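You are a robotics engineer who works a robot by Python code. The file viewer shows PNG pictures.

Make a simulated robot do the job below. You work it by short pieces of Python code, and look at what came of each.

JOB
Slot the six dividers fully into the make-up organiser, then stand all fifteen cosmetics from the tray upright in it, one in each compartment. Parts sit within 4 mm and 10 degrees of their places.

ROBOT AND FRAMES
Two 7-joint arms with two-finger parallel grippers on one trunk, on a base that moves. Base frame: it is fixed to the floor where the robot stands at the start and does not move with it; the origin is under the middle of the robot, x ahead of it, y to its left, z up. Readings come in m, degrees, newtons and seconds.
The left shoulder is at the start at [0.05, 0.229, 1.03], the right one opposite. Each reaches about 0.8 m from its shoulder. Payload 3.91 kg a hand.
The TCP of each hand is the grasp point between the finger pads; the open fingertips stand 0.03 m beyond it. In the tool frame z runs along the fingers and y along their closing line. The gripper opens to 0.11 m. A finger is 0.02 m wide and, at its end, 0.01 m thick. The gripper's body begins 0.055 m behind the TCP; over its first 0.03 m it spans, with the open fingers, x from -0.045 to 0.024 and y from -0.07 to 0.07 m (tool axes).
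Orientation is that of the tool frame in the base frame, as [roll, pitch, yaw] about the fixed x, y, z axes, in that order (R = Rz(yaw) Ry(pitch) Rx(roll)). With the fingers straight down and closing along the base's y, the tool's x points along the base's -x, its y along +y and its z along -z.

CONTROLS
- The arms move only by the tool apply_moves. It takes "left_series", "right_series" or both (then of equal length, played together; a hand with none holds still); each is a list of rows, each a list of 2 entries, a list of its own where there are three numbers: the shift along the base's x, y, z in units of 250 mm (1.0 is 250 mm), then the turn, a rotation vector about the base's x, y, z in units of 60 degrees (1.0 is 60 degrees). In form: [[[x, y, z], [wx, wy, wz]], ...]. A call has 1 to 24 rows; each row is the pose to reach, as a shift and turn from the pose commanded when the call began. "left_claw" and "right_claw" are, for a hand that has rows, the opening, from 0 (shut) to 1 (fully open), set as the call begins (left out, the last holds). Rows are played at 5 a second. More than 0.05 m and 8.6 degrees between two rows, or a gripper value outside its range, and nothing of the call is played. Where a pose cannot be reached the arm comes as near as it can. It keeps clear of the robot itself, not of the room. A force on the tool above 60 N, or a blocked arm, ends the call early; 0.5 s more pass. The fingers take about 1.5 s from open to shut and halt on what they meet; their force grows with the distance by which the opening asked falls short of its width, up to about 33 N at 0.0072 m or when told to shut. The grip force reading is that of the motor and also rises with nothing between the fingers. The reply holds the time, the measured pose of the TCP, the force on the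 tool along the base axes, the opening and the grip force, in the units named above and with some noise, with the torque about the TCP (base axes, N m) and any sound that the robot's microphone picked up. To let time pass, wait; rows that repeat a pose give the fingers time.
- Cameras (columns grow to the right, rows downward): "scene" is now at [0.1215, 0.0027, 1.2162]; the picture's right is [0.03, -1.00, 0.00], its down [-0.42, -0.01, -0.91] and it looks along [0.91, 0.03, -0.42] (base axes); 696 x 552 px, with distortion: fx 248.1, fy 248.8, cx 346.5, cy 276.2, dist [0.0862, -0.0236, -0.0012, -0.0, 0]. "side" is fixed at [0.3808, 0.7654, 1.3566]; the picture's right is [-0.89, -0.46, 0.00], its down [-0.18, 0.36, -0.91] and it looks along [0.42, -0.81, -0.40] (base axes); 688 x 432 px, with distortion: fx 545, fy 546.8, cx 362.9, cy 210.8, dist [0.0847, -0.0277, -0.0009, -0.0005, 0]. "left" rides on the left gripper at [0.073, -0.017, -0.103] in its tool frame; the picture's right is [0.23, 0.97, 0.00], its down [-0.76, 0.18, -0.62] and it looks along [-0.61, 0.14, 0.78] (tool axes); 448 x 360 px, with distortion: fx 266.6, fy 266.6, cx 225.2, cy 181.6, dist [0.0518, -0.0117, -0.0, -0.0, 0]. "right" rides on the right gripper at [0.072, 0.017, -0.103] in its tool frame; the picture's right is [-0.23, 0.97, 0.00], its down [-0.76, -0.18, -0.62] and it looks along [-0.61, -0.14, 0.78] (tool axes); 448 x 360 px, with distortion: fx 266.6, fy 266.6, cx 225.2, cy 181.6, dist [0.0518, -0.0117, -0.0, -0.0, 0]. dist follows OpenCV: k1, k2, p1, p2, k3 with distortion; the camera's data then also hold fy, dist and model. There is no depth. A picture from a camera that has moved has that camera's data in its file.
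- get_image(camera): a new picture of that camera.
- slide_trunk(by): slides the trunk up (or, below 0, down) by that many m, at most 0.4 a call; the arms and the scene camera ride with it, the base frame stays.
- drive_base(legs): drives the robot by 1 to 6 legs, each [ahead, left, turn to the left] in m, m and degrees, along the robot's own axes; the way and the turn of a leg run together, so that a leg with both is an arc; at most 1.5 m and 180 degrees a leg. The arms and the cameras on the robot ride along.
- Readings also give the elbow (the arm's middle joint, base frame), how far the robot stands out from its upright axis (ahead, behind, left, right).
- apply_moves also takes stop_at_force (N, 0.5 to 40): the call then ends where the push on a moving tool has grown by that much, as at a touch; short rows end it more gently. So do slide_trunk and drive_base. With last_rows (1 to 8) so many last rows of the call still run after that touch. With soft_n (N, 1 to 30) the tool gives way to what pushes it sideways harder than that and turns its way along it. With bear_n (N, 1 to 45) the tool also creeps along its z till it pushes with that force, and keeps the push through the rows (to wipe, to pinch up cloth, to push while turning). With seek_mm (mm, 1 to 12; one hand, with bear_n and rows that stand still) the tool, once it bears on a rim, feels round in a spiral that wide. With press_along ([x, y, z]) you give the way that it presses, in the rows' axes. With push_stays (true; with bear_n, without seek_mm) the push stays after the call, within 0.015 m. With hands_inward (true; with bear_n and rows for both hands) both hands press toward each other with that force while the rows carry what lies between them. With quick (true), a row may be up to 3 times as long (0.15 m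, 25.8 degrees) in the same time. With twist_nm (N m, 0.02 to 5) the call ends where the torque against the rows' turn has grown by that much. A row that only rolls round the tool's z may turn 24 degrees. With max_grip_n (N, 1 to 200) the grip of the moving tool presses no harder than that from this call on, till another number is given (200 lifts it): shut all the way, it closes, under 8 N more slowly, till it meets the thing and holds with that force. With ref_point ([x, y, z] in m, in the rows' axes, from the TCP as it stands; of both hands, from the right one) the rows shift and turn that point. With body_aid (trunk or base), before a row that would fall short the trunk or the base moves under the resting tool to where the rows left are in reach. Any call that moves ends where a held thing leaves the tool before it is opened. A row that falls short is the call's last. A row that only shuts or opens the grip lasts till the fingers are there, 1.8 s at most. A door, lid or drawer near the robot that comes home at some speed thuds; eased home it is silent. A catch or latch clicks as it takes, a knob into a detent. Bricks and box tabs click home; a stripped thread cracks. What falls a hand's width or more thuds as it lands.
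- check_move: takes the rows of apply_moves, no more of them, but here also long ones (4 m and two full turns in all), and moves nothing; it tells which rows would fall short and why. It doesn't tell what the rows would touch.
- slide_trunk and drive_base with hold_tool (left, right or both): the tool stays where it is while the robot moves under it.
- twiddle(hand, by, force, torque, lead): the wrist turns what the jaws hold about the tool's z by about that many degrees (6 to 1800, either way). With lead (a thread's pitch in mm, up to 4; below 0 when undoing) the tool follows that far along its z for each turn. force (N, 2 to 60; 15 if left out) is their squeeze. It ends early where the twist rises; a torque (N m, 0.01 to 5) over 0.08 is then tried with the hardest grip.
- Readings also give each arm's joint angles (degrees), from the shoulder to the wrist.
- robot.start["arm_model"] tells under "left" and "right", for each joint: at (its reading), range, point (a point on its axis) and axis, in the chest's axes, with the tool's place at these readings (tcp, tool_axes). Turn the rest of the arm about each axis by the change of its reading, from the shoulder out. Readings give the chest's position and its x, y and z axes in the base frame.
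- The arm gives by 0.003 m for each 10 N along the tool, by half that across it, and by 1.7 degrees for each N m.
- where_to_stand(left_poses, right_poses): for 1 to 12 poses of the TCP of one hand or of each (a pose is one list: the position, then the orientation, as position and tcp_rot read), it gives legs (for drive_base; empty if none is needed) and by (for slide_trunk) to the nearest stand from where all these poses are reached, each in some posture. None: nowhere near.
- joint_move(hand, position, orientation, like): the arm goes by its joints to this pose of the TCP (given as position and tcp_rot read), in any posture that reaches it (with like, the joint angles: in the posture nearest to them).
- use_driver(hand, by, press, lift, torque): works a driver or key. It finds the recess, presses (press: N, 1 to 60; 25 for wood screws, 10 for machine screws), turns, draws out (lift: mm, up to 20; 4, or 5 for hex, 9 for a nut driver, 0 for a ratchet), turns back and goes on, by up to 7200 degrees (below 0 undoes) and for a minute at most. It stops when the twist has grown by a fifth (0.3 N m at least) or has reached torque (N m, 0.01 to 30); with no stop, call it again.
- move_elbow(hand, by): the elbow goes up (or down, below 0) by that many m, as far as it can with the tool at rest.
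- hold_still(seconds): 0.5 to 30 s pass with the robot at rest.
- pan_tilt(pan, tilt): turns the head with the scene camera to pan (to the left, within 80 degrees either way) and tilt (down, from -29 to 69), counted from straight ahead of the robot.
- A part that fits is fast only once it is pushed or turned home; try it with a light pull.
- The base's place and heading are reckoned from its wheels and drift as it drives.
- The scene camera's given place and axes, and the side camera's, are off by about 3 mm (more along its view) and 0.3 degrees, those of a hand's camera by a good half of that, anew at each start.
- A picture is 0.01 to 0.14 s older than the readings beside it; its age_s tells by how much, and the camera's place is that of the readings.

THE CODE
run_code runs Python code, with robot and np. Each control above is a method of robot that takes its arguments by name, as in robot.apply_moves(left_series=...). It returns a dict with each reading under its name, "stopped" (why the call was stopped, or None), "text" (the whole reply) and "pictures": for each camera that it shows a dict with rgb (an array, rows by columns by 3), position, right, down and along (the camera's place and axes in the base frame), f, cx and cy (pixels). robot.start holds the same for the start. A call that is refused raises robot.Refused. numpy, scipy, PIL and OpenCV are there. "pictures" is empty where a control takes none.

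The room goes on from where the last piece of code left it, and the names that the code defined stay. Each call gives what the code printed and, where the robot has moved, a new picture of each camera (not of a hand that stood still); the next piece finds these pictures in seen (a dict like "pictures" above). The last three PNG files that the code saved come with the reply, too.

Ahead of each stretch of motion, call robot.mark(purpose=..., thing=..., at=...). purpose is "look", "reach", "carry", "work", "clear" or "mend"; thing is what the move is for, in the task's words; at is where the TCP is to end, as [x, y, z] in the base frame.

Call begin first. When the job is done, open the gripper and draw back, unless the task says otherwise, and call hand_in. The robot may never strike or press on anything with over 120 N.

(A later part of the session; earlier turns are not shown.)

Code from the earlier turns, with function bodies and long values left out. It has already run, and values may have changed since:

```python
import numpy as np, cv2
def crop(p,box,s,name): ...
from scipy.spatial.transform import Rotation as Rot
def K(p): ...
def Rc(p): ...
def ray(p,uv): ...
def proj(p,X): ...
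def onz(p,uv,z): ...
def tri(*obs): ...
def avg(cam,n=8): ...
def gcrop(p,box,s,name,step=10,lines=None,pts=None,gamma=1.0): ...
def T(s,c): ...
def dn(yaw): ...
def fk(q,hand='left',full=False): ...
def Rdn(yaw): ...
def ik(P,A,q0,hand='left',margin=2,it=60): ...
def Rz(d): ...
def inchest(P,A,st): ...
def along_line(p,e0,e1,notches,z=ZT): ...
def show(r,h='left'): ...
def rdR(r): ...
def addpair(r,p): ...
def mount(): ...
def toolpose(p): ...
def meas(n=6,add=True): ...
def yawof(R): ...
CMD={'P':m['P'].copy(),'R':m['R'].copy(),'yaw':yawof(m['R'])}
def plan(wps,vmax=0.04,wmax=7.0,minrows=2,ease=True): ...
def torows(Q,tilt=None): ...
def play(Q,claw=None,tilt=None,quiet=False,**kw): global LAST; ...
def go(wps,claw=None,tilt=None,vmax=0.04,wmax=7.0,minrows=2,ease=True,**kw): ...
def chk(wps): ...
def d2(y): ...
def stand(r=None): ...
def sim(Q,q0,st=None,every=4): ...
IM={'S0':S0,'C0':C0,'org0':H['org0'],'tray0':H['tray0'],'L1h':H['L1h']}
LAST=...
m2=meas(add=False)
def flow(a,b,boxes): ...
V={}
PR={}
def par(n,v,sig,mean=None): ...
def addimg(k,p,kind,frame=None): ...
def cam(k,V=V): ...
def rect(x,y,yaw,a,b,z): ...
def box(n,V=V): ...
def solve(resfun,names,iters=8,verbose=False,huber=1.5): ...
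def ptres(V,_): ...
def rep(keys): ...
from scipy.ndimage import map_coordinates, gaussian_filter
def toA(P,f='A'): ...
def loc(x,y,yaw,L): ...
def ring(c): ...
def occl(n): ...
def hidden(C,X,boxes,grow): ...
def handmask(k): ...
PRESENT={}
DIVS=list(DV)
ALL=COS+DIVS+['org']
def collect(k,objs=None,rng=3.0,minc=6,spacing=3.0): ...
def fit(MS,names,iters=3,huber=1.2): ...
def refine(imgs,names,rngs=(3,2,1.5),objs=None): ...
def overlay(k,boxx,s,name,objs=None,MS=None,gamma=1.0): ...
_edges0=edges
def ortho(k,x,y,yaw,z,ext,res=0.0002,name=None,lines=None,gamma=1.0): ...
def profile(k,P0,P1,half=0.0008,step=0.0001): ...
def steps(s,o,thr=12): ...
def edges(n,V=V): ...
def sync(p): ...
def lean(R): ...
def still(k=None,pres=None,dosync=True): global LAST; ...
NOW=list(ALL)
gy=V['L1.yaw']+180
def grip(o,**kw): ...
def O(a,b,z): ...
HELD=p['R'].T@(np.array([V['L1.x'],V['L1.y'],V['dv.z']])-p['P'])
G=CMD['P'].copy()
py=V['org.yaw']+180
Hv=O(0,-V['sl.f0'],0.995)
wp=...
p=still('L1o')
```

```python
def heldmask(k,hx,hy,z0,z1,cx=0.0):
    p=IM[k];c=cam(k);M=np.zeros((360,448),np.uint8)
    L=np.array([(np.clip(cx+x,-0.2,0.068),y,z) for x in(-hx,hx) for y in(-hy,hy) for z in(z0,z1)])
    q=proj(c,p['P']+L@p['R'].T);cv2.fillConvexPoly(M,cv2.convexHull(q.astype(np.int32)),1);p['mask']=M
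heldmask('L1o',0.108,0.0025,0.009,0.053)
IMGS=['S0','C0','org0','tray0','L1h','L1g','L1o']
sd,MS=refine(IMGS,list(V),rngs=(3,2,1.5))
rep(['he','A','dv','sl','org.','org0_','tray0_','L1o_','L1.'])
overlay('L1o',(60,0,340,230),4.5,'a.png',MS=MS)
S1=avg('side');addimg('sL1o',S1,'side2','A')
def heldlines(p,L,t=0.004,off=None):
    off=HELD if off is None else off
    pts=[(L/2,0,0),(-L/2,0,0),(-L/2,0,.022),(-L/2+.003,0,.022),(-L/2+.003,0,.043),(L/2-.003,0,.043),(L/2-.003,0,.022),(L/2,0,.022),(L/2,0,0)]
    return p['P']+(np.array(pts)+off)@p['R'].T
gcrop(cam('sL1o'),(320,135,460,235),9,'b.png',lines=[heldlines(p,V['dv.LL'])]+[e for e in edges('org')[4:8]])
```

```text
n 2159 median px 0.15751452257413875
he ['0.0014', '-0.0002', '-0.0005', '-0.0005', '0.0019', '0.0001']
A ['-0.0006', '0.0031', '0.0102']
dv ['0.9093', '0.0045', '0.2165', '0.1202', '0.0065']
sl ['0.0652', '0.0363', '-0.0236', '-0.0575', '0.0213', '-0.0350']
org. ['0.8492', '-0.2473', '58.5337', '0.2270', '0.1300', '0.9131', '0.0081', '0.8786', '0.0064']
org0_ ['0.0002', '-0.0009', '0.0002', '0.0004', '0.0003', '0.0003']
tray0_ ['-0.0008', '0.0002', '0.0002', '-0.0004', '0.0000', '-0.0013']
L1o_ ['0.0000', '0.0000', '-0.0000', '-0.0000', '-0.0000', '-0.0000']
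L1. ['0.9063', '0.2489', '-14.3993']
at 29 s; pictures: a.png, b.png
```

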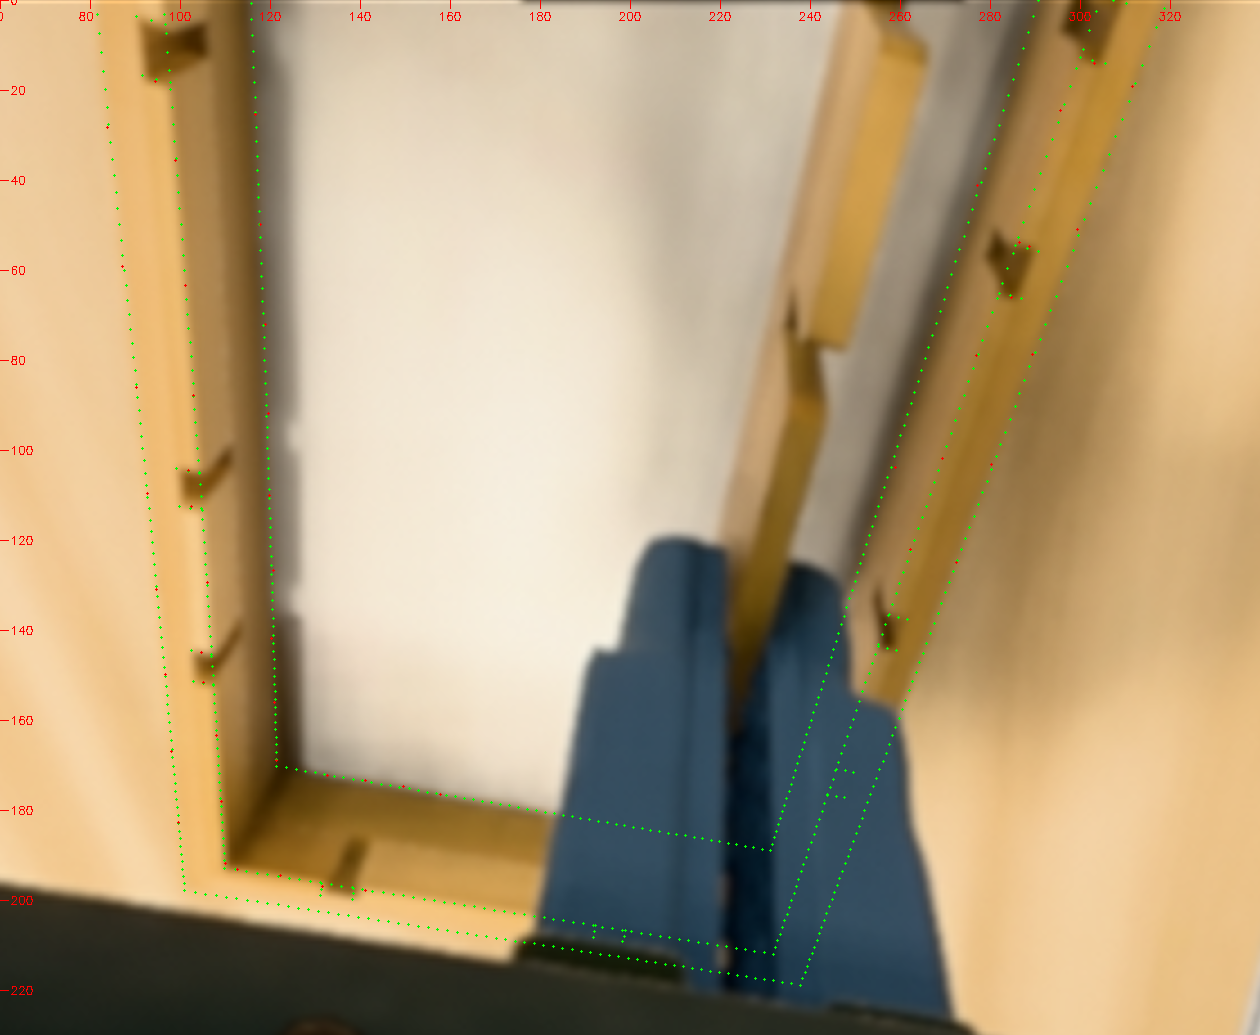

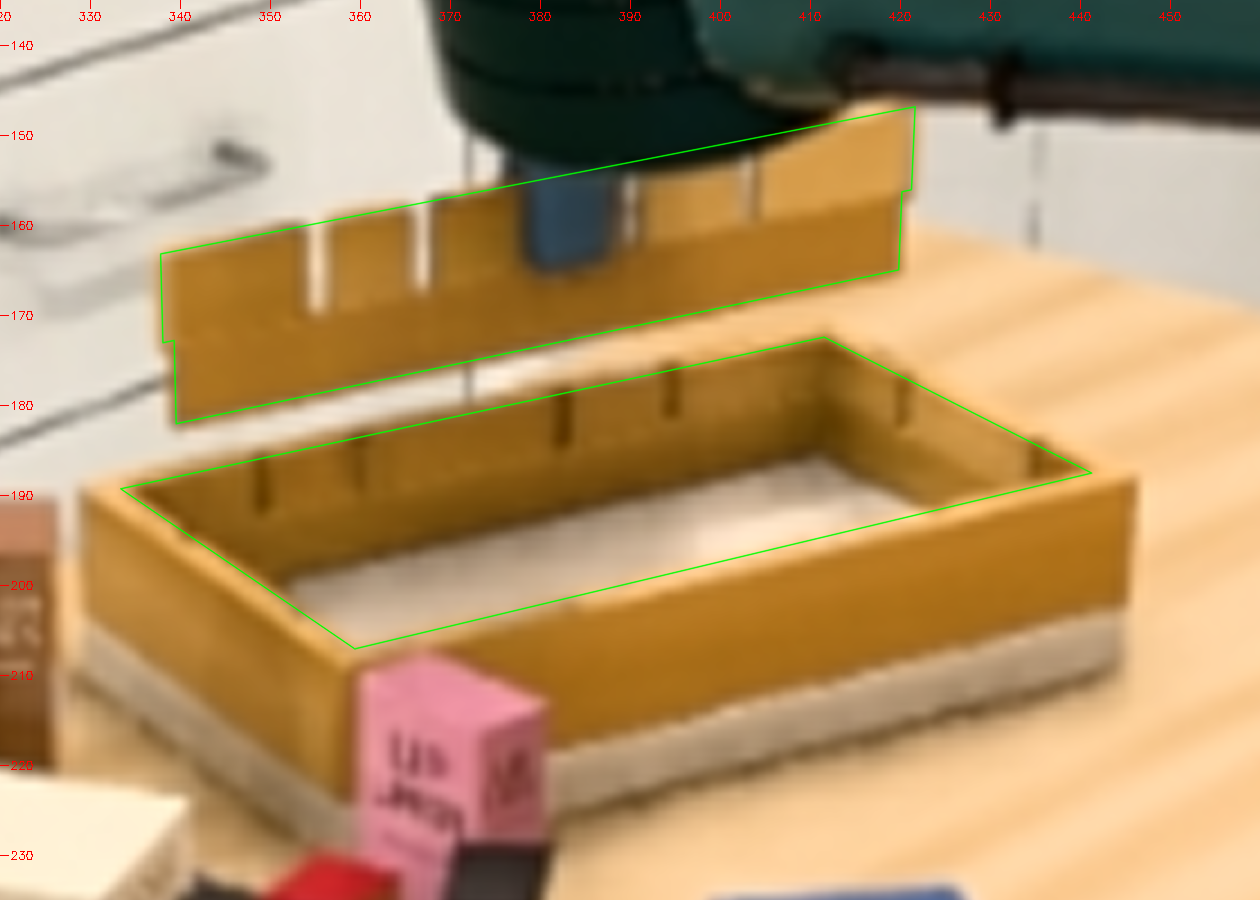

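```python
def orglines():
    ha=V['org.a']/2;hb=V['org.b']/2;w=V['org.w']
    L=[[(s*ha_,t*hb_) for s,t in[(1,1),(-1,1),(-1,-1),(1,-1),(1,1)]] for ha_,hb_ in[(ha,hb),(ha-w,hb-w)]]
    return L
im=ortho('L1o',*box('org')[:3],V['org.z'],(-.125,.085,-.075,.075),0.00017,'a.png')
for a in(0.05,0.02,0.0,-0.04):
    s,o=profile('L1o',O(a,-.075,V['org.z']),O(a,.075,V['org.z']),half=0.004)
    g=np.linalg.norm(np.gradient(gaussian_filter(o,(3,0)),axis=0),axis=1)*10
    from scipy.signal import find_peaks
    j,_=find_peaks(g,height=5,distance=8);print(a,[(round(float(s[i]-.075)*1000,1),int(g[i])) for i in j if abs(s[i]-.075)>0.05])
# held divider in tool frame, from the picture
def toolcam(k):
    c=cam(k);p=IM[k];q=dict(c);R=p['R']
    q.update(position=R.T@(c['position']-p['P']),right=R.T@c['right'],down=R.T@c['down'],along=R.T@c['along']);return q
for k in('L1c','L1o'):
    tc=toolcam(k)
    for x in(0.06,0.052,0.044,0.028,0.02):
        s,o=profile(tc,[x,-.008,.0091],[x,.008,.0091],half=0.002);print(k,x,[(round(float(a-.008)*1000,2),int(b)) for a,b in steps(s,o,6)])
    s,o=profile(tc,[0.01,-0.0005,.0091],[0.07,-0.0005,.0091]);print(k,'len',[(round(float(a+.01)*1000,2),int(b)) for a,b in steps(s,o,8)])
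```

```text
0.05 [(-74.2, 9), (-69.4, 9), (-64.6, 15), (-60.7, 5), (-59.2, 11), (-56.9, 9), (-54.9, 6), (-51.0, 28), (51.1, 33), (56.3, 56), (58.9, 12), (63.9, 22)]
0.02 [(-70.0, 6), (-64.6, 10), (-59.2, 8), (-56.6, 13), (-54.4, 7), (-51.3, 24), (51.4, 26), (57.0, 55), (60.4, 8), (65.1, 19)]
0.0 [(-64.8, 20), (-59.3, 11), (-56.6, 10), (-54.8, 6), (51.4, 27), (56.9, 51), (60.3, 8), (65.1, 18)]
-0.04 [(-65.4, 43), (-54.8, 13), (51.4, 30), (56.8, 44), (59.8, 13), (65.1, 23)]
L1c 0.06 [(-6.4, 49), (-5.0, 33), (-2.5, 51), (1.7, -104)]
L1c 0.052 [(-6.4, 49), (-5.0, 32), (-2.5, 49), (1.7, -115)]
L1c 0.044 [(-7.2, -10), (-5.7, 53), (-3.9, 20), (-2.5, 40), (1.7, -115)]
L1c 0.028 [(-7.3, -6), (-5.7, 53), (1.7, -76)]
L1c 0.02 [(-5.5, 30), (1.6, -67)]
L1c len [(10.6, 13), (33.7, -24), (35.5, -29), (40.3, 86), (62.8, -52), (64.9, -43), (66.5, -33)]
L1o 0.06 [(-6.0, -37), (-4.5, 12), (-2.9, -9), (1.8, 8), (3.0, -8), (6.8, -27)]
L1o 0.052 [(-6.0, -28), (-4.6, 9), (-2.8, -8), (6.8, -30)]
L1o 0.044 [(-6.0, -21), (-4.7, -27), (-3.5, 23), (-2.3, -18), (1.7, 12), (6.9, -34)]
L1o 0.028 [(-6.1, -28), (-2.3, -47), (1.6, 40), (6.9, -34)]
L1o 0.02 [(-6.0, -21), (-2.2, -25), (1.4, 19), (6.9, -12)]
L1o len [(35.6, -12), (39.0, 20), (40.3, -19), (41.3, 19), (62.8, -20), (64.9, 14), (66.5, -67)]
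at 29 s; pictures: a.png
```

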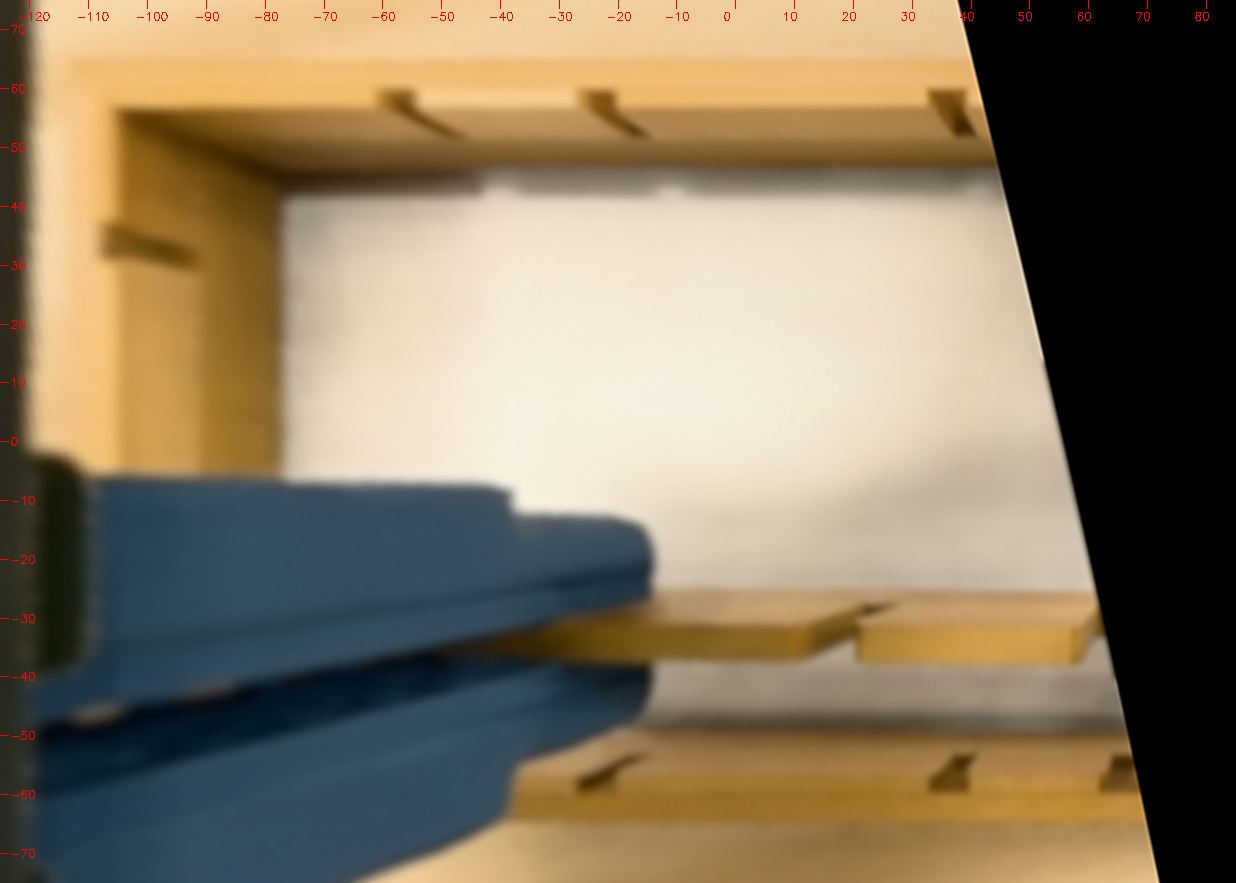

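```python
HELD=np.array([0.0007,-0.00035,0.009])
py=V['org.yaw']+180
def tgt(a,b,z,yaw,held):
    X=O(a,b,z)-Rdn(yaw)@np.r_[held[:2],0];return X
def inorg(p,held):
    X=p['P']+p['R']@held;d=Rz(V['org.yaw']).T@(X-O(0,0,0));return np.r_[d[:2]*1000,X[2]],(yawof(p['R'])-V['org.yaw']+45)%90-45
r=go([(tgt(0,-V['sl.f0'],0.969,py,HELD),py)],vmax=0.015)
p=still();print(inorg(p,HELD))
```

```text
t 29.6 stop None | pos [ 0.8648 -0.2584  0.9698] rot [-179.8, -0.1, 58.6] F [-1.1, 0.1, -0.5] T [0.01, 0.02, -0.02] open 0.0029 gf 32.8 q [62.8, 76.0, -54.4, 69.7, -99.2, 96.5, 124.7]
still [ 0.8662 -0.2581  0.9692] yaw -121.30 lean [0.09 0.19] cmd [ 0.8673 -0.2592  0.969 ] 238.53 F [0.2 1.  0.4] T [0.01 0.01 0.02] open 0.0029
(array([  0.3725, -19.7495,   0.9602]), np.float64(0.16381790664379992))
at 30 s; pictures: scene, left, side
```

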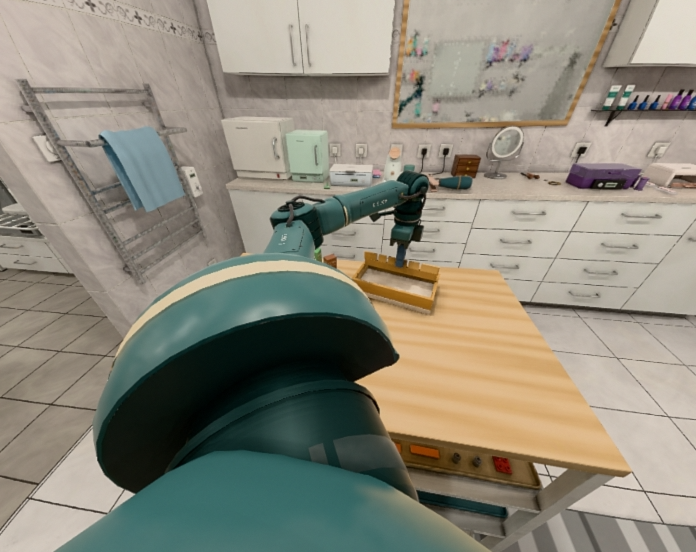

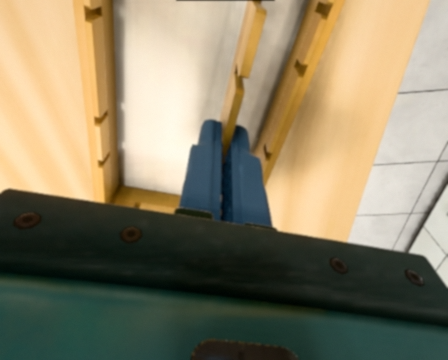

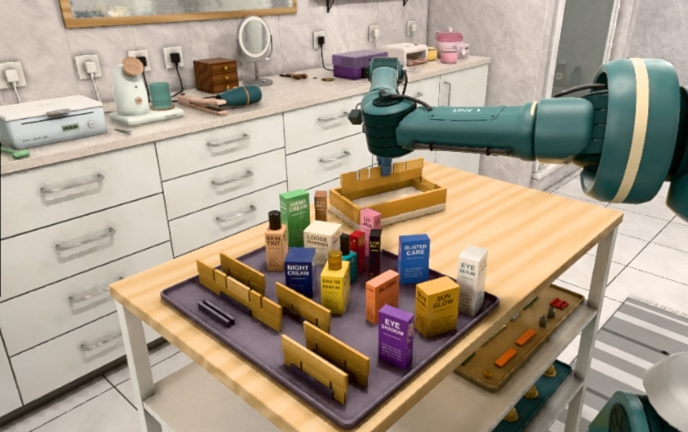

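```python
r=go([(tgt(0,-V['sl.f0'],0.963,py,HELD),py),(tgt(0,-V['sl.f0'],0.947,py,HELD),py)],vmax=0.006,ease=False,stop_at_force=4)
p=still();print(inorg(p,HELD))
```

```text
t 31.4 stop None | pos [ 0.866  -0.2582  0.9469] rot [-179.9, -0.1, 58.6] F [0.1, -0.4, -0.2] T [-0.01, 0.0, -0.02] open 0.0029 gf 32.7 q [60.3, 75.7, -55.1, 69.0, -98.7, 93.1, 124.4]
still [ 0.8661 -0.2601  0.948 ] yaw -121.34 lean [0.01 0.02] cmd [ 0.8673 -0.2592  0.947 ] 238.53 F [-0.8  0.6  0.4] T [0.01 0.01 0.03] open 0.0029
(array([ -1.4398, -20.7439,   0.939 ]), np.float64(0.1258959990776134))
at 32 s; pictures: scene, left, side
```

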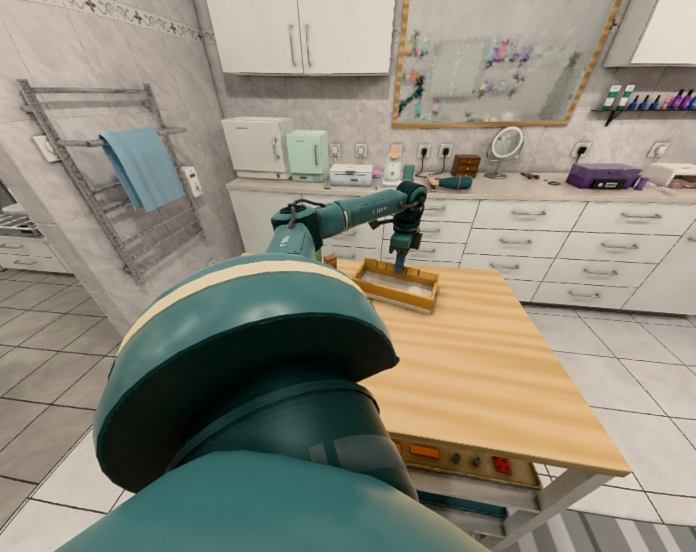

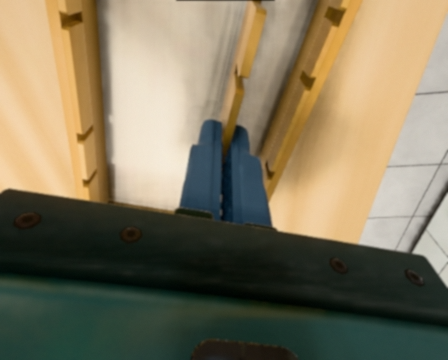

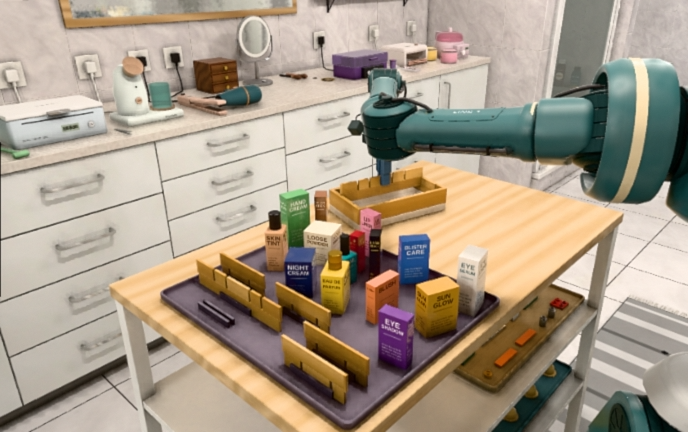

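```python
def locate(k,objs=('org',),rngs=(3,2,1.5),sig=(0.002,0.15)):
    # camera pose error of picture k against the fixed model -> corrected tool pose
    names=['%s_c%d'%(k,i) for i in range(6)];old={n:PR[n] for n in names}
    for i,n in enumerate(names): PR[n]=(0,sig[0] if i<3 else np.radians(sig[1]))
    for rg in rngs:
        MS=collect(k,list(objs),rng=rg);sd,res=fit(MS,names,iters=2)
    c=cam(k);V2=dict(V);V2.update({n:0 for n in names});c0=cam(k,V2)
    dR=Rc(c).T@Rc(c0);p=IM[k];q=dict(P=c['position']+dR@(p['P']-c0['position']),R=dR@p['R'])
    print(k,'n',len(res),'med %.2f'%(np.median(np.abs(res))*.6),'dP',np.round((q['P']-p['P'])*1000,2),'dR',np.round(Rot.from_matrix(dR).as_rotvec(degrees=True),2))
    return q,MS
addimg('L1p',p,'hand');PRESENT['L1p']=list(NOW);heldmask('L1p',0.108,0.0025,0.009,0.053)
q,MS=locate('L1p');print(inorg(q,HELD))
overlay('L1p',(40,0,380,230),3.8,'a.png',MS=MS)
```

```text
L1p n 44 med 0.13 dP [ 0.63  0.64 -0.63] dR [ 0.02  0.02 -0.06]
(array([ -0.5605, -20.9464,   0.9384]), np.float64(0.06278821996949091))
at 32 s; pictures: a.png
```

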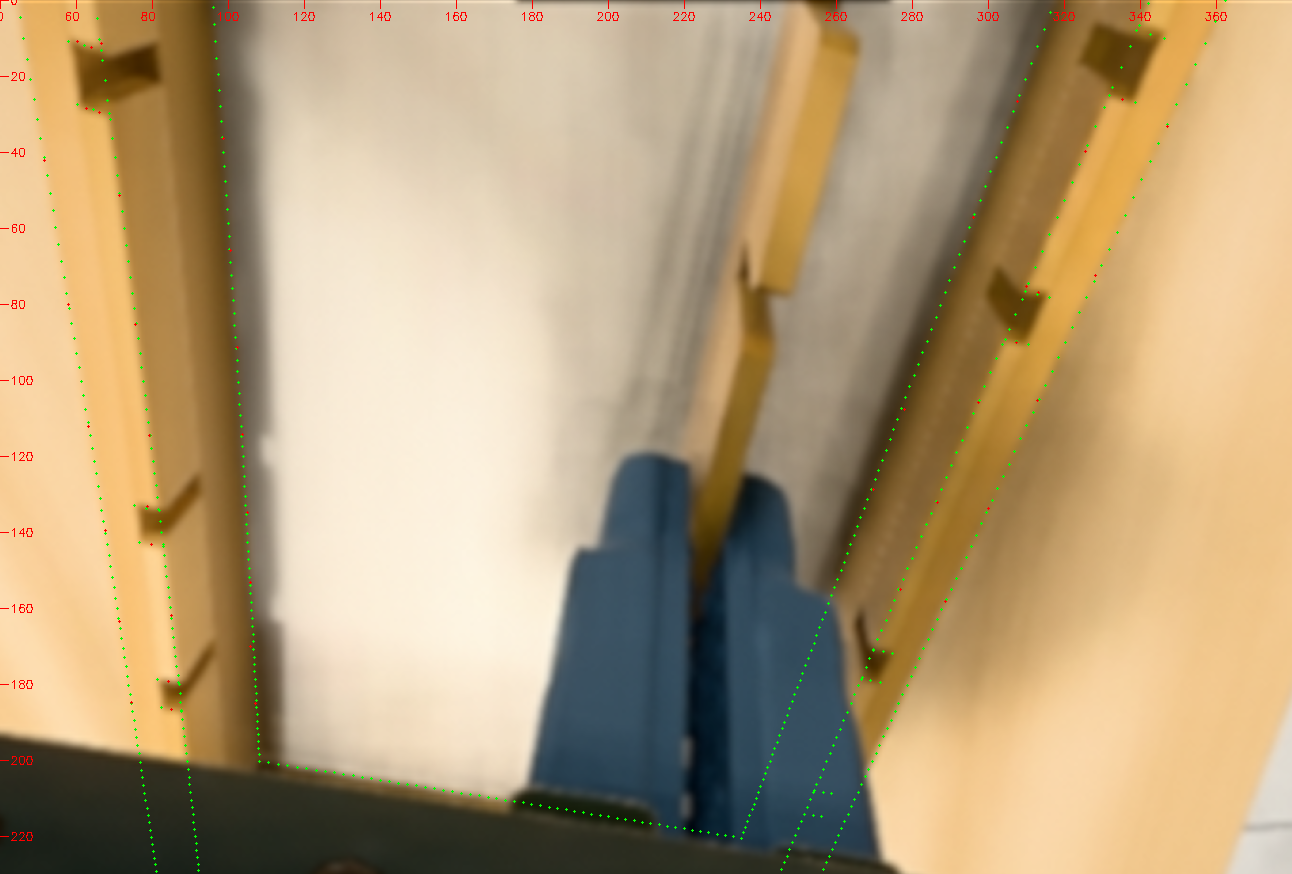

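```python
for k in IM:
    if IM[k]['kind']=='hand':
        for i in range(6): PR['%s_c%d'%(k,i)]=(0,0.0007 if i<3 else np.radians(0.07))
sync(q)
r=go([(tgt(0,-V['sl.f0'],0.944,py,HELD),py),(tgt(0,-V['sl.f0'],0.927,py,HELD),py)],vmax=0.003,ease=False,stop_at_force=6)
print(r['text'][:300])
def snap(k,pres=None):
    p=meas(add=False);addimg(k,p,'hand');PRESENT[k]=list(pres if pres is not None else NOW)
    print(k,p['P'],'yaw %.2f'%yawof(p['R']),'lean',np.round(lean(p['R'])[:2],2),'cmd',CMD['P'],'%.2f'%CMD['yaw']);return p
p=snap('L1s');heldmask('L1s',0.108,0.0025,0.009,0.053)
q,MS=locate('L1s');print(inorg(q,HELD))
gcrop(avg('side'),(320,150,460,235),9,'b.png')
```

```text
t 33.9 stop stopped in row 7 (left hand): the force on the tool changed by as much as was asked; the commanded pose now lies on the row's line, as far along as the tool got | pos [ 0.8671 -0.2579  0.9322] rot [-179.9, -0.1, 58.6] F [-0.1, -0.8, 1.2] T [0.05, -0.03, -0.02] open 0.0029 gf 32.6 q [58.4, 75.4, -55.6, 68.7, -98.4, 90.8, 124.3]
time: 33.9
left_position: [0.8671, -0.2579, 0.9322]
left_tcp_rot: [-179.9, -0.1, 58.6]
left_wrist_force: [-0.1, -0.8, 1.2]
left_ft_torque: [0.05, -0.03, -0.02]
left_opening: 0.0029
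left_gripper_force: 32.6
left_joint angles: [58.4, 75.4, -55.6, 68.7, -98.4, 90.8, 124.3]
left_elbow: [0.7258, 0.0037, 
L1s [ 0.8663 -0.2605  0.9315] yaw -121.35 lean [0.04 0.22] cmd [ 0.8671 -0.2579  0.9322] 238.53
L1s n 46 med 0.12 dP [0.49 0.9  0.21] dR [-0.02  0.06 -0.1 ]
(array([ -0.5705, -21.0571,   0.9227]), np.float64(0.022841010136716022))
at 34 s; pictures: scene, left, side, b.png
```

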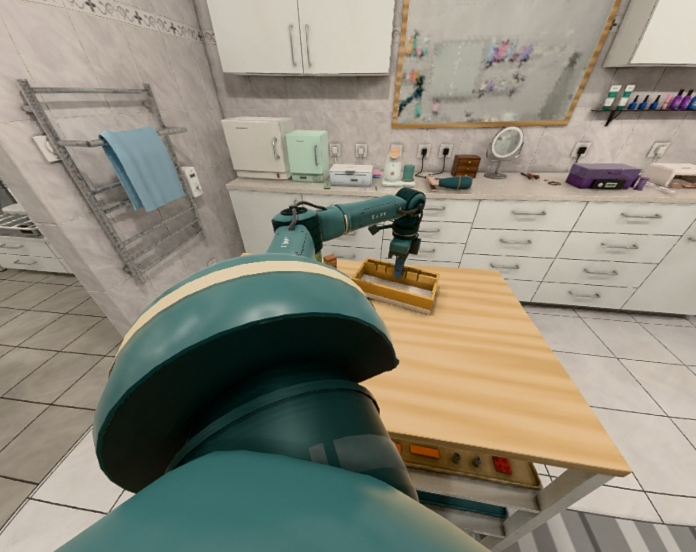

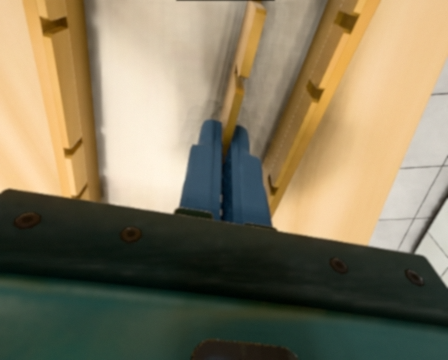

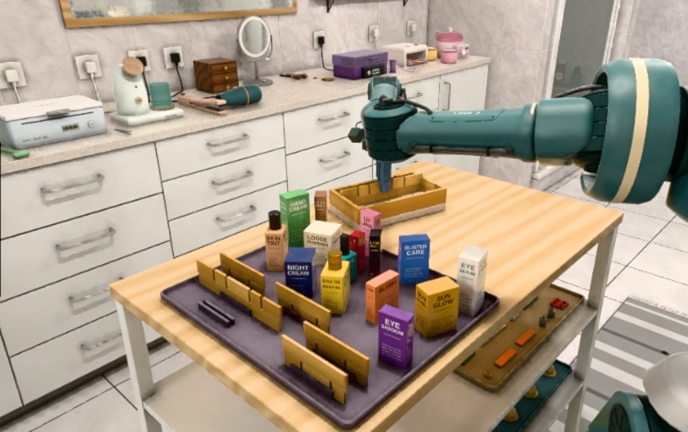

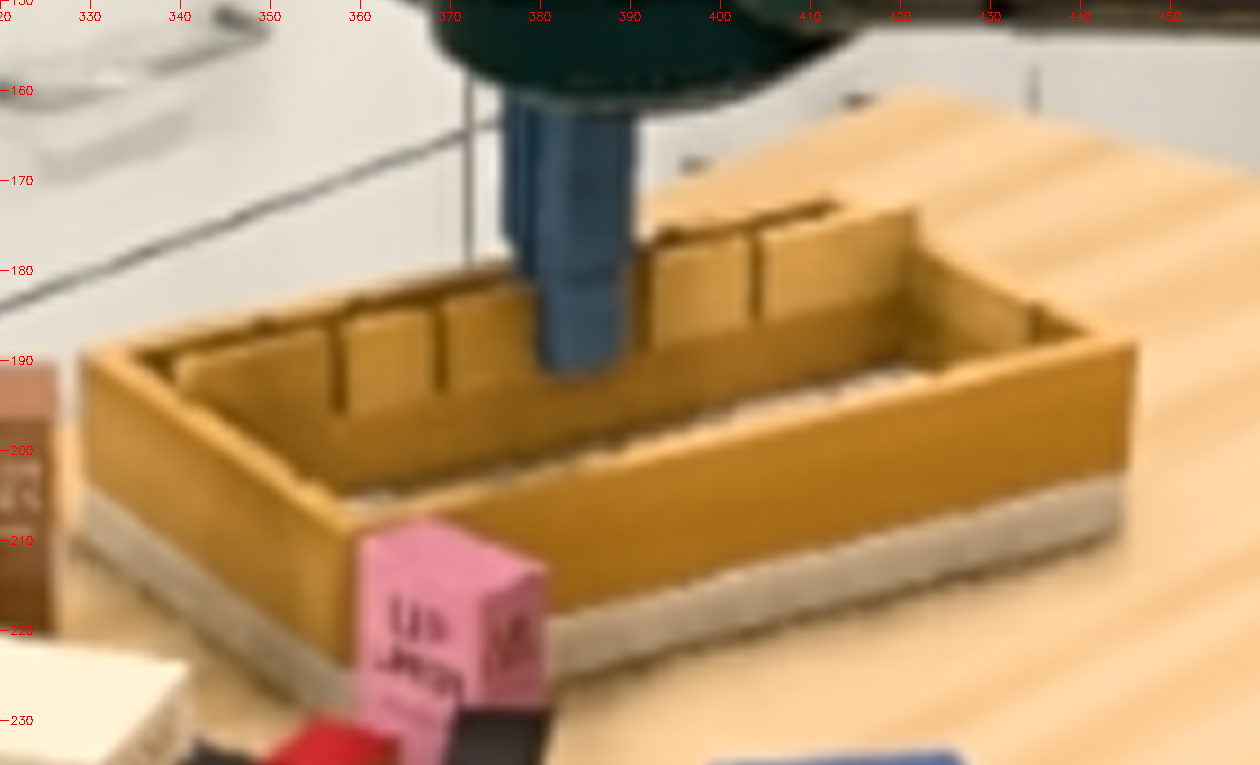

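```python
sync(q)
robot.mark(purpose='work',thing='first long divider',at=(q['P']-[0,0,0.001]).tolist())
r=go([(CMD['P']-[0,0,0.004],py)],vmax=0.002,ease=False,stop_at_force=14)
p=snap('L1t');heldmask('L1t',0.108,0.0025,0.009,0.053)
q,MS=locate('L1t');print(inorg(q,HELD))
tc=toolcam('L1t');s,o=profile(tc,[0.01,-0.0005,.0091],[0.07,-0.0005,.0091]);print('len',[(round(float(a+.01)*1000,2),int(b)) for a,b in steps(s,o,8)])
```

```text
t 34.7 stop None | pos [ 0.8667 -0.258   0.9322] rot [179.7, -0.1, 58.7] F [-0.2, 0.0, 6.5] T [0.24, -0.09, 0.03] open 0.0029 gf 32.6 q [58.2, 75.5, -55.6, 68.9, -98.5, 90.4, 124.5]
L1t [ 0.8665 -0.2586  0.9316] yaw -121.19 lean [-0.25  0.1 ] cmd [ 0.8668 -0.2596  0.9277] 238.53
L1t n 42 med 0.12 dP [ 0.08 -0.86  0.12] dR [-0.03  0.02 -0.1 ]
(array([ -0.5952, -20.8968,   0.9227]), np.float64(0.17031458232190744))
len [(34.8, -14), (40.2, 32), (62.1, -17), (63.5, 26), (64.9, -67)]
at 35 s; pictures: scene, side
```

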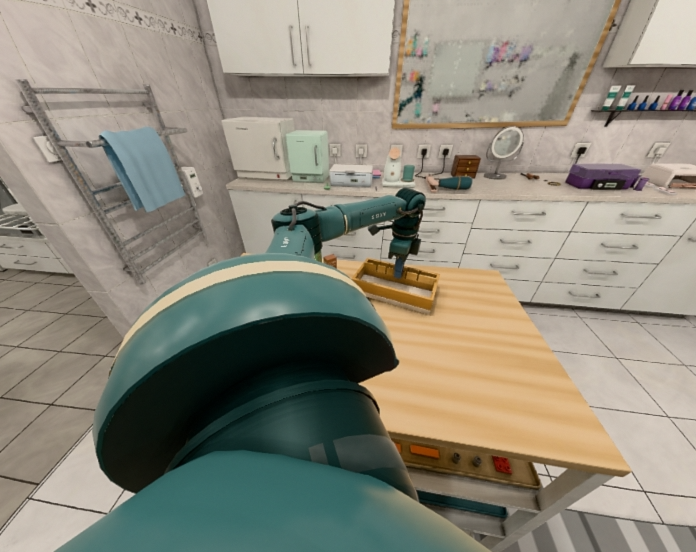

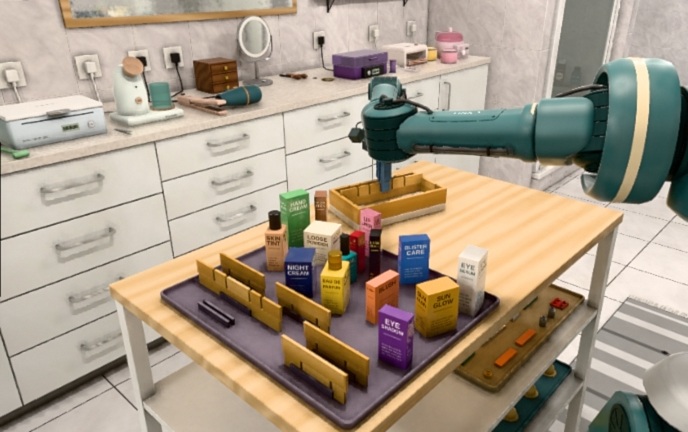

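```python
def release_and_go(o,up,wps,thing,nxt,vmax=0.04,wmax=7.5,claw2=None):
    # open in place, draw straight up, then flow on to the next grasp
    P=CMD['P'].copy();y=CMD['yaw']
    robot.mark(purpose='clear',thing=thing,at=(P+[0,0,up]).tolist())
    Q=np.vstack([np.r_[P,y],plan([(P+[0,0,up],y)],vmax=0.02,ease=False)])
    r=play(Q,claw=o,quiet=True)
    if r['stopped']: return r
    robot.mark(purpose='reach',thing=nxt,at=np.array(wps[-1][0]).tolist())
    return go(wps,vmax=vmax,wmax=wmax,claw=claw2)
CMD['P'][:2]=q['P'][:2]
G=np.array([V['L2.x'],V['L2.y'],V['dv.z']+0.008]);gy=V['L2.yaw']
P=CMD['P'].copy()
wp=[(P+[0,0.02,0.105],py-6),([0.885,-0.04,1.05],205),(G+[0,-0.03,0.10],gy+4),(G+[0,0,0.045],gy),(G,gy)]
r=release_and_go(0.028,0.04,wp,'first long divider','second long divider',vmax=0.035)
p=snap('L2g')
q,MS=locate('L2g',['L2','S1','S2','night'])
print('divider in tool',q['R'].T@(np.array([V['L2.x'],V['L2.y'],V['dv.z']])-q['P']),yawof(q['R'])-gy)
overlay('L2g',(120,0,448,240),4,'a.png',MS=MS)
gcrop(avg('side'),(320,150,460,235),9,'b.png')
```

```text
t 41.7 stop None | pos [0.8972 0.2099 0.9199] rot [179.7, 0.1, -14.3] F [0.9, 0.5, -0.5] T [0.0, 0.02, 0.03] open 0.0277 gf 0.1 q [87.5, 131.0, -101.6, 70.1, -83.5, 78.1, -1.3]
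L2g [0.8972 0.2096 0.9186] yaw 165.72 lean [-0.34 -0.11] cmd [0.8962 0.2101 0.9173] 165.58
L2g n 98 med 0.20 dP [-0.44  0.39  1.47] dR [ 0.04 -0.02 -0.05]
divider in tool [-0.0006  0.      0.0107] 0.09438394395019145
at 42 s; pictures: scene, left, side, a.png, b.png
```

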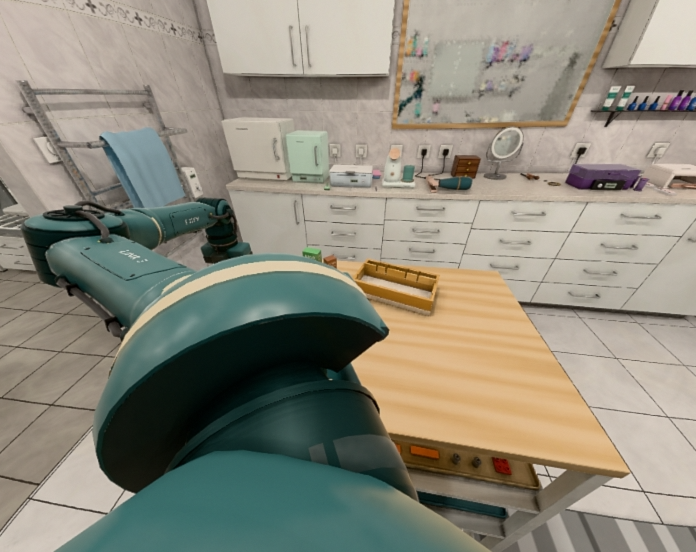

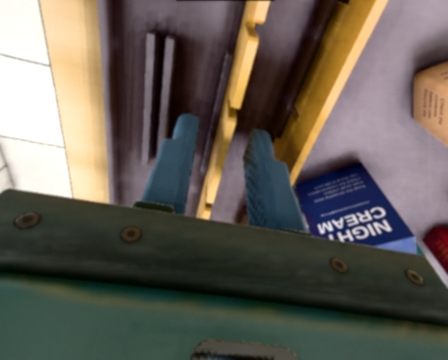

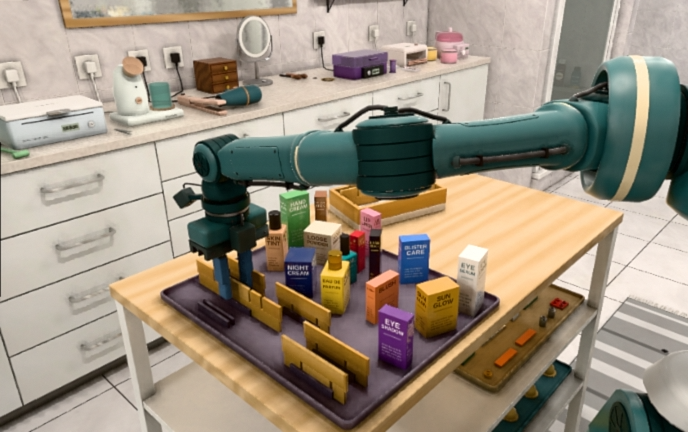

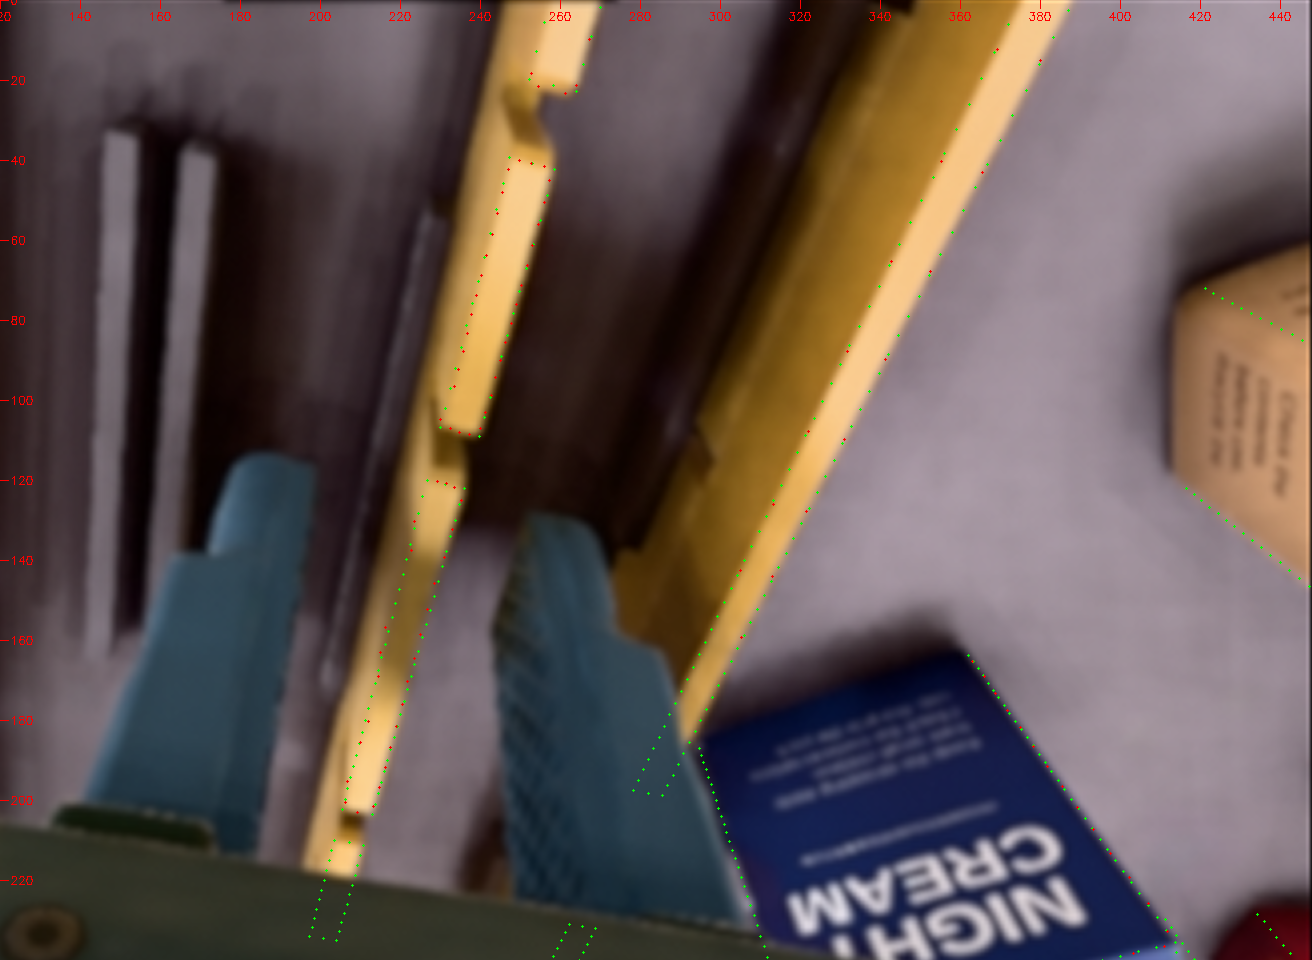

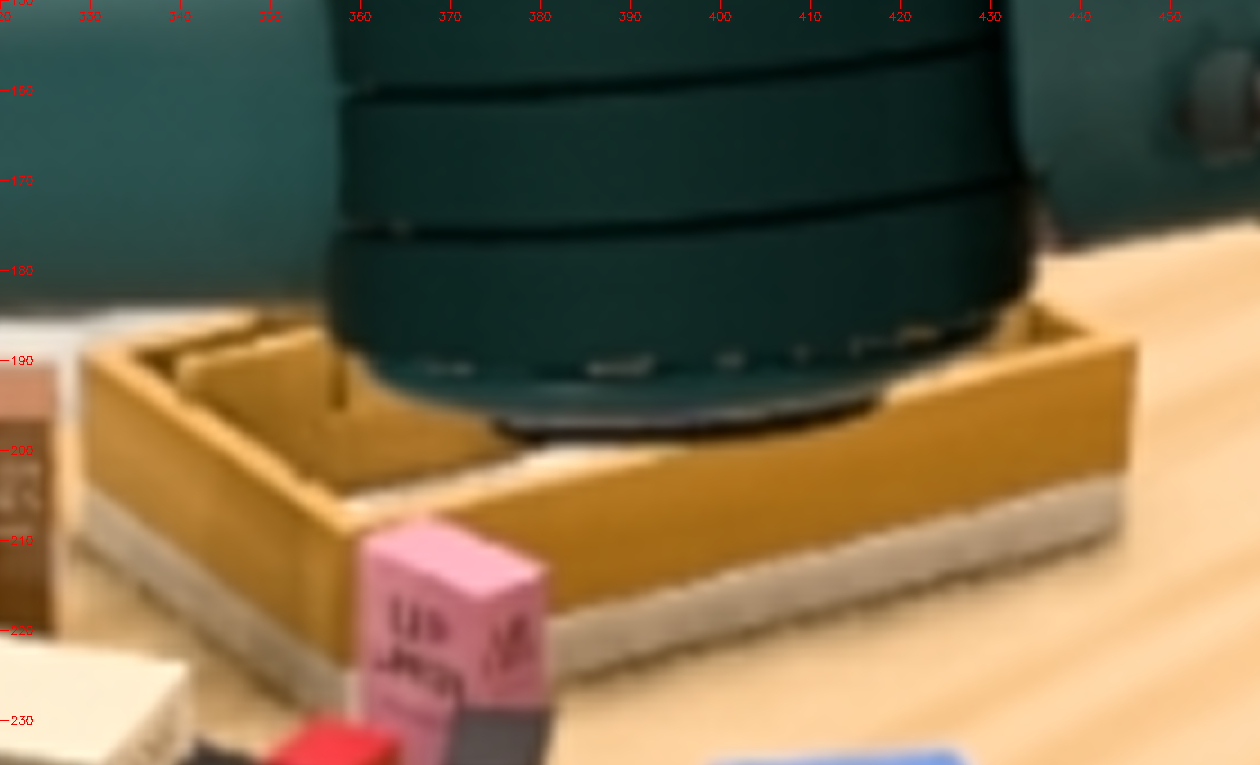

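```python
HELD=q['R'].T@(np.array([V['L2.x'],V['L2.y'],V['dv.z']])-q['P']);HELD[1]=-0.00035
r=grip(0);sync(q)
NOW.remove('L2')
V['sl.f1']=-0.0343
G=CMD['P'].copy();py=V['org.yaw']
Hv=tgt(0,-V['sl.f1'],0.985,py,HELD)
wp=[(G+[0,0,0.035],CMD['yaw']),(G+[0,-0.005,0.115],CMD['yaw']-5),([0.87,0.05,1.06],118),([0.83,-0.16,1.05],py+8),(Hv,py)]
robot.mark(purpose='carry',thing='second long divider',at=O(0,-V['sl.f1'],0.933).tolist())
r=go(wp,vmax=0.035)
p=snap('L2o');heldmask('L2o',0.108,0.0025,0.010,0.055)
# placed dividers become part of the organiser model
PLD={}
_edges1=edges;_occl0=occl
def divlocal(n,V):
    t=V['dv.t']/2;z=V['dv.zo'];w=V['dv.w']/2;E=[]
    if n[0]=='L':
        h=V['dv.LL']/2;s=[V['sl.a%d'%i] for i in range(4)];segs=list(zip([h]+[k-w for k in s],[k+w for k in s]+[-h]));c=V[n+'.c'];d=V[n+'.d']
        for a,b in segs: E+=[[(a+d,c+t,z),(b+d,c+t,z)],[(a+d,c-t,z),(b+d,c-t,z)],[(a+d,c-t,z),(a+d,c+t,z)],[(b+d,c-t,z),(b+d,c+t,z)]]
    else:
        h=V['dv.LS']/2;c=V[n+'.c'];f=[-V['sl.f1'],-V['sl.f0']]
        for a,b in[(h,f[0]+.004),(f[0]-.004,f[1]+.004),(f[1]-.004,-h)]: E+=[[(c+t,a,z),(c+t,b,z)],[(c-t,a,z),(c-t,b,z)]]
    return np.array(E)
def edges(n,V=V):
    if n.endswith('@'): return loc(V['org.x'],V['org.y'],V['org.yaw'],divlocal(n,V))
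    return _edges1(n,V)
def occl(n):
    if n.endswith('@'):
        if n[0]=='L': c=O(0,V[n+'.c'],0);return [[c[0],c[1],V['org.yaw'],V['dv.LL'],V['dv.t'],0.879,V['dv.zo']]]
        c=O(V[n+'.c'],0,0);return [[c[0],c[1],V['org.yaw'],V['dv.t'],V['dv.LS'],0.879,V['dv.zo']]]
    return _occl0(n)
par('dv.zo',0.9227,.001);par('L1@.c',-0.0212,.0006);par('L1@.d',0,.001)
NOW.append('L1@');PRESENT['L2o']=list(NOW)
q,MS=locate('L2o',['org','L1@']);print(inorg(q,HELD))
overlay('L2o',(80,0,420,240),3.8,'a.png',MS=MS)
ortho('L2o',*box('org')[:3],V['org.z'],(-.085,.125,-.075,.075),0.00017,'b.png')
```

```text
t 42.4 stop None | pos [0.8972 0.2104 0.9199] rot [179.8, 0.2, -14.2] F [1.0, 0.3, 0.7] T [0.01, -0.01, -0.01] open 0.0031 gf 32.9 q [87.4, 131.0, -101.4, 70.0, -83.5, 78.2, -1.4]
t 47.0 stop None | pos [ 0.817  -0.2294  0.9829] rot [-179.9, 0.0, -121.4] F [-0.2, -0.7, -0.4] T [0.0, 0.0, -0.02] open 0.0031 gf 33.4 q [63.9, 86.7, -60.6, 88.0, -91.7, 93.2, -45.8]
L2o [ 0.8184 -0.2293  0.982 ] yaw 58.61 lean [ 0.06 -0.02] cmd [ 0.8193 -0.2297  0.985 ] 58.53
L2o n 121 med 0.15 dP [-0.67  0.36  0.86] dR [ 0.01 -0.02 -0.09]
(array([-0.1694, 36.0452,  0.9721]), np.float64(-0.020786973321115454))
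at 47 s; pictures: scene, left, side, a.png, b.png
```

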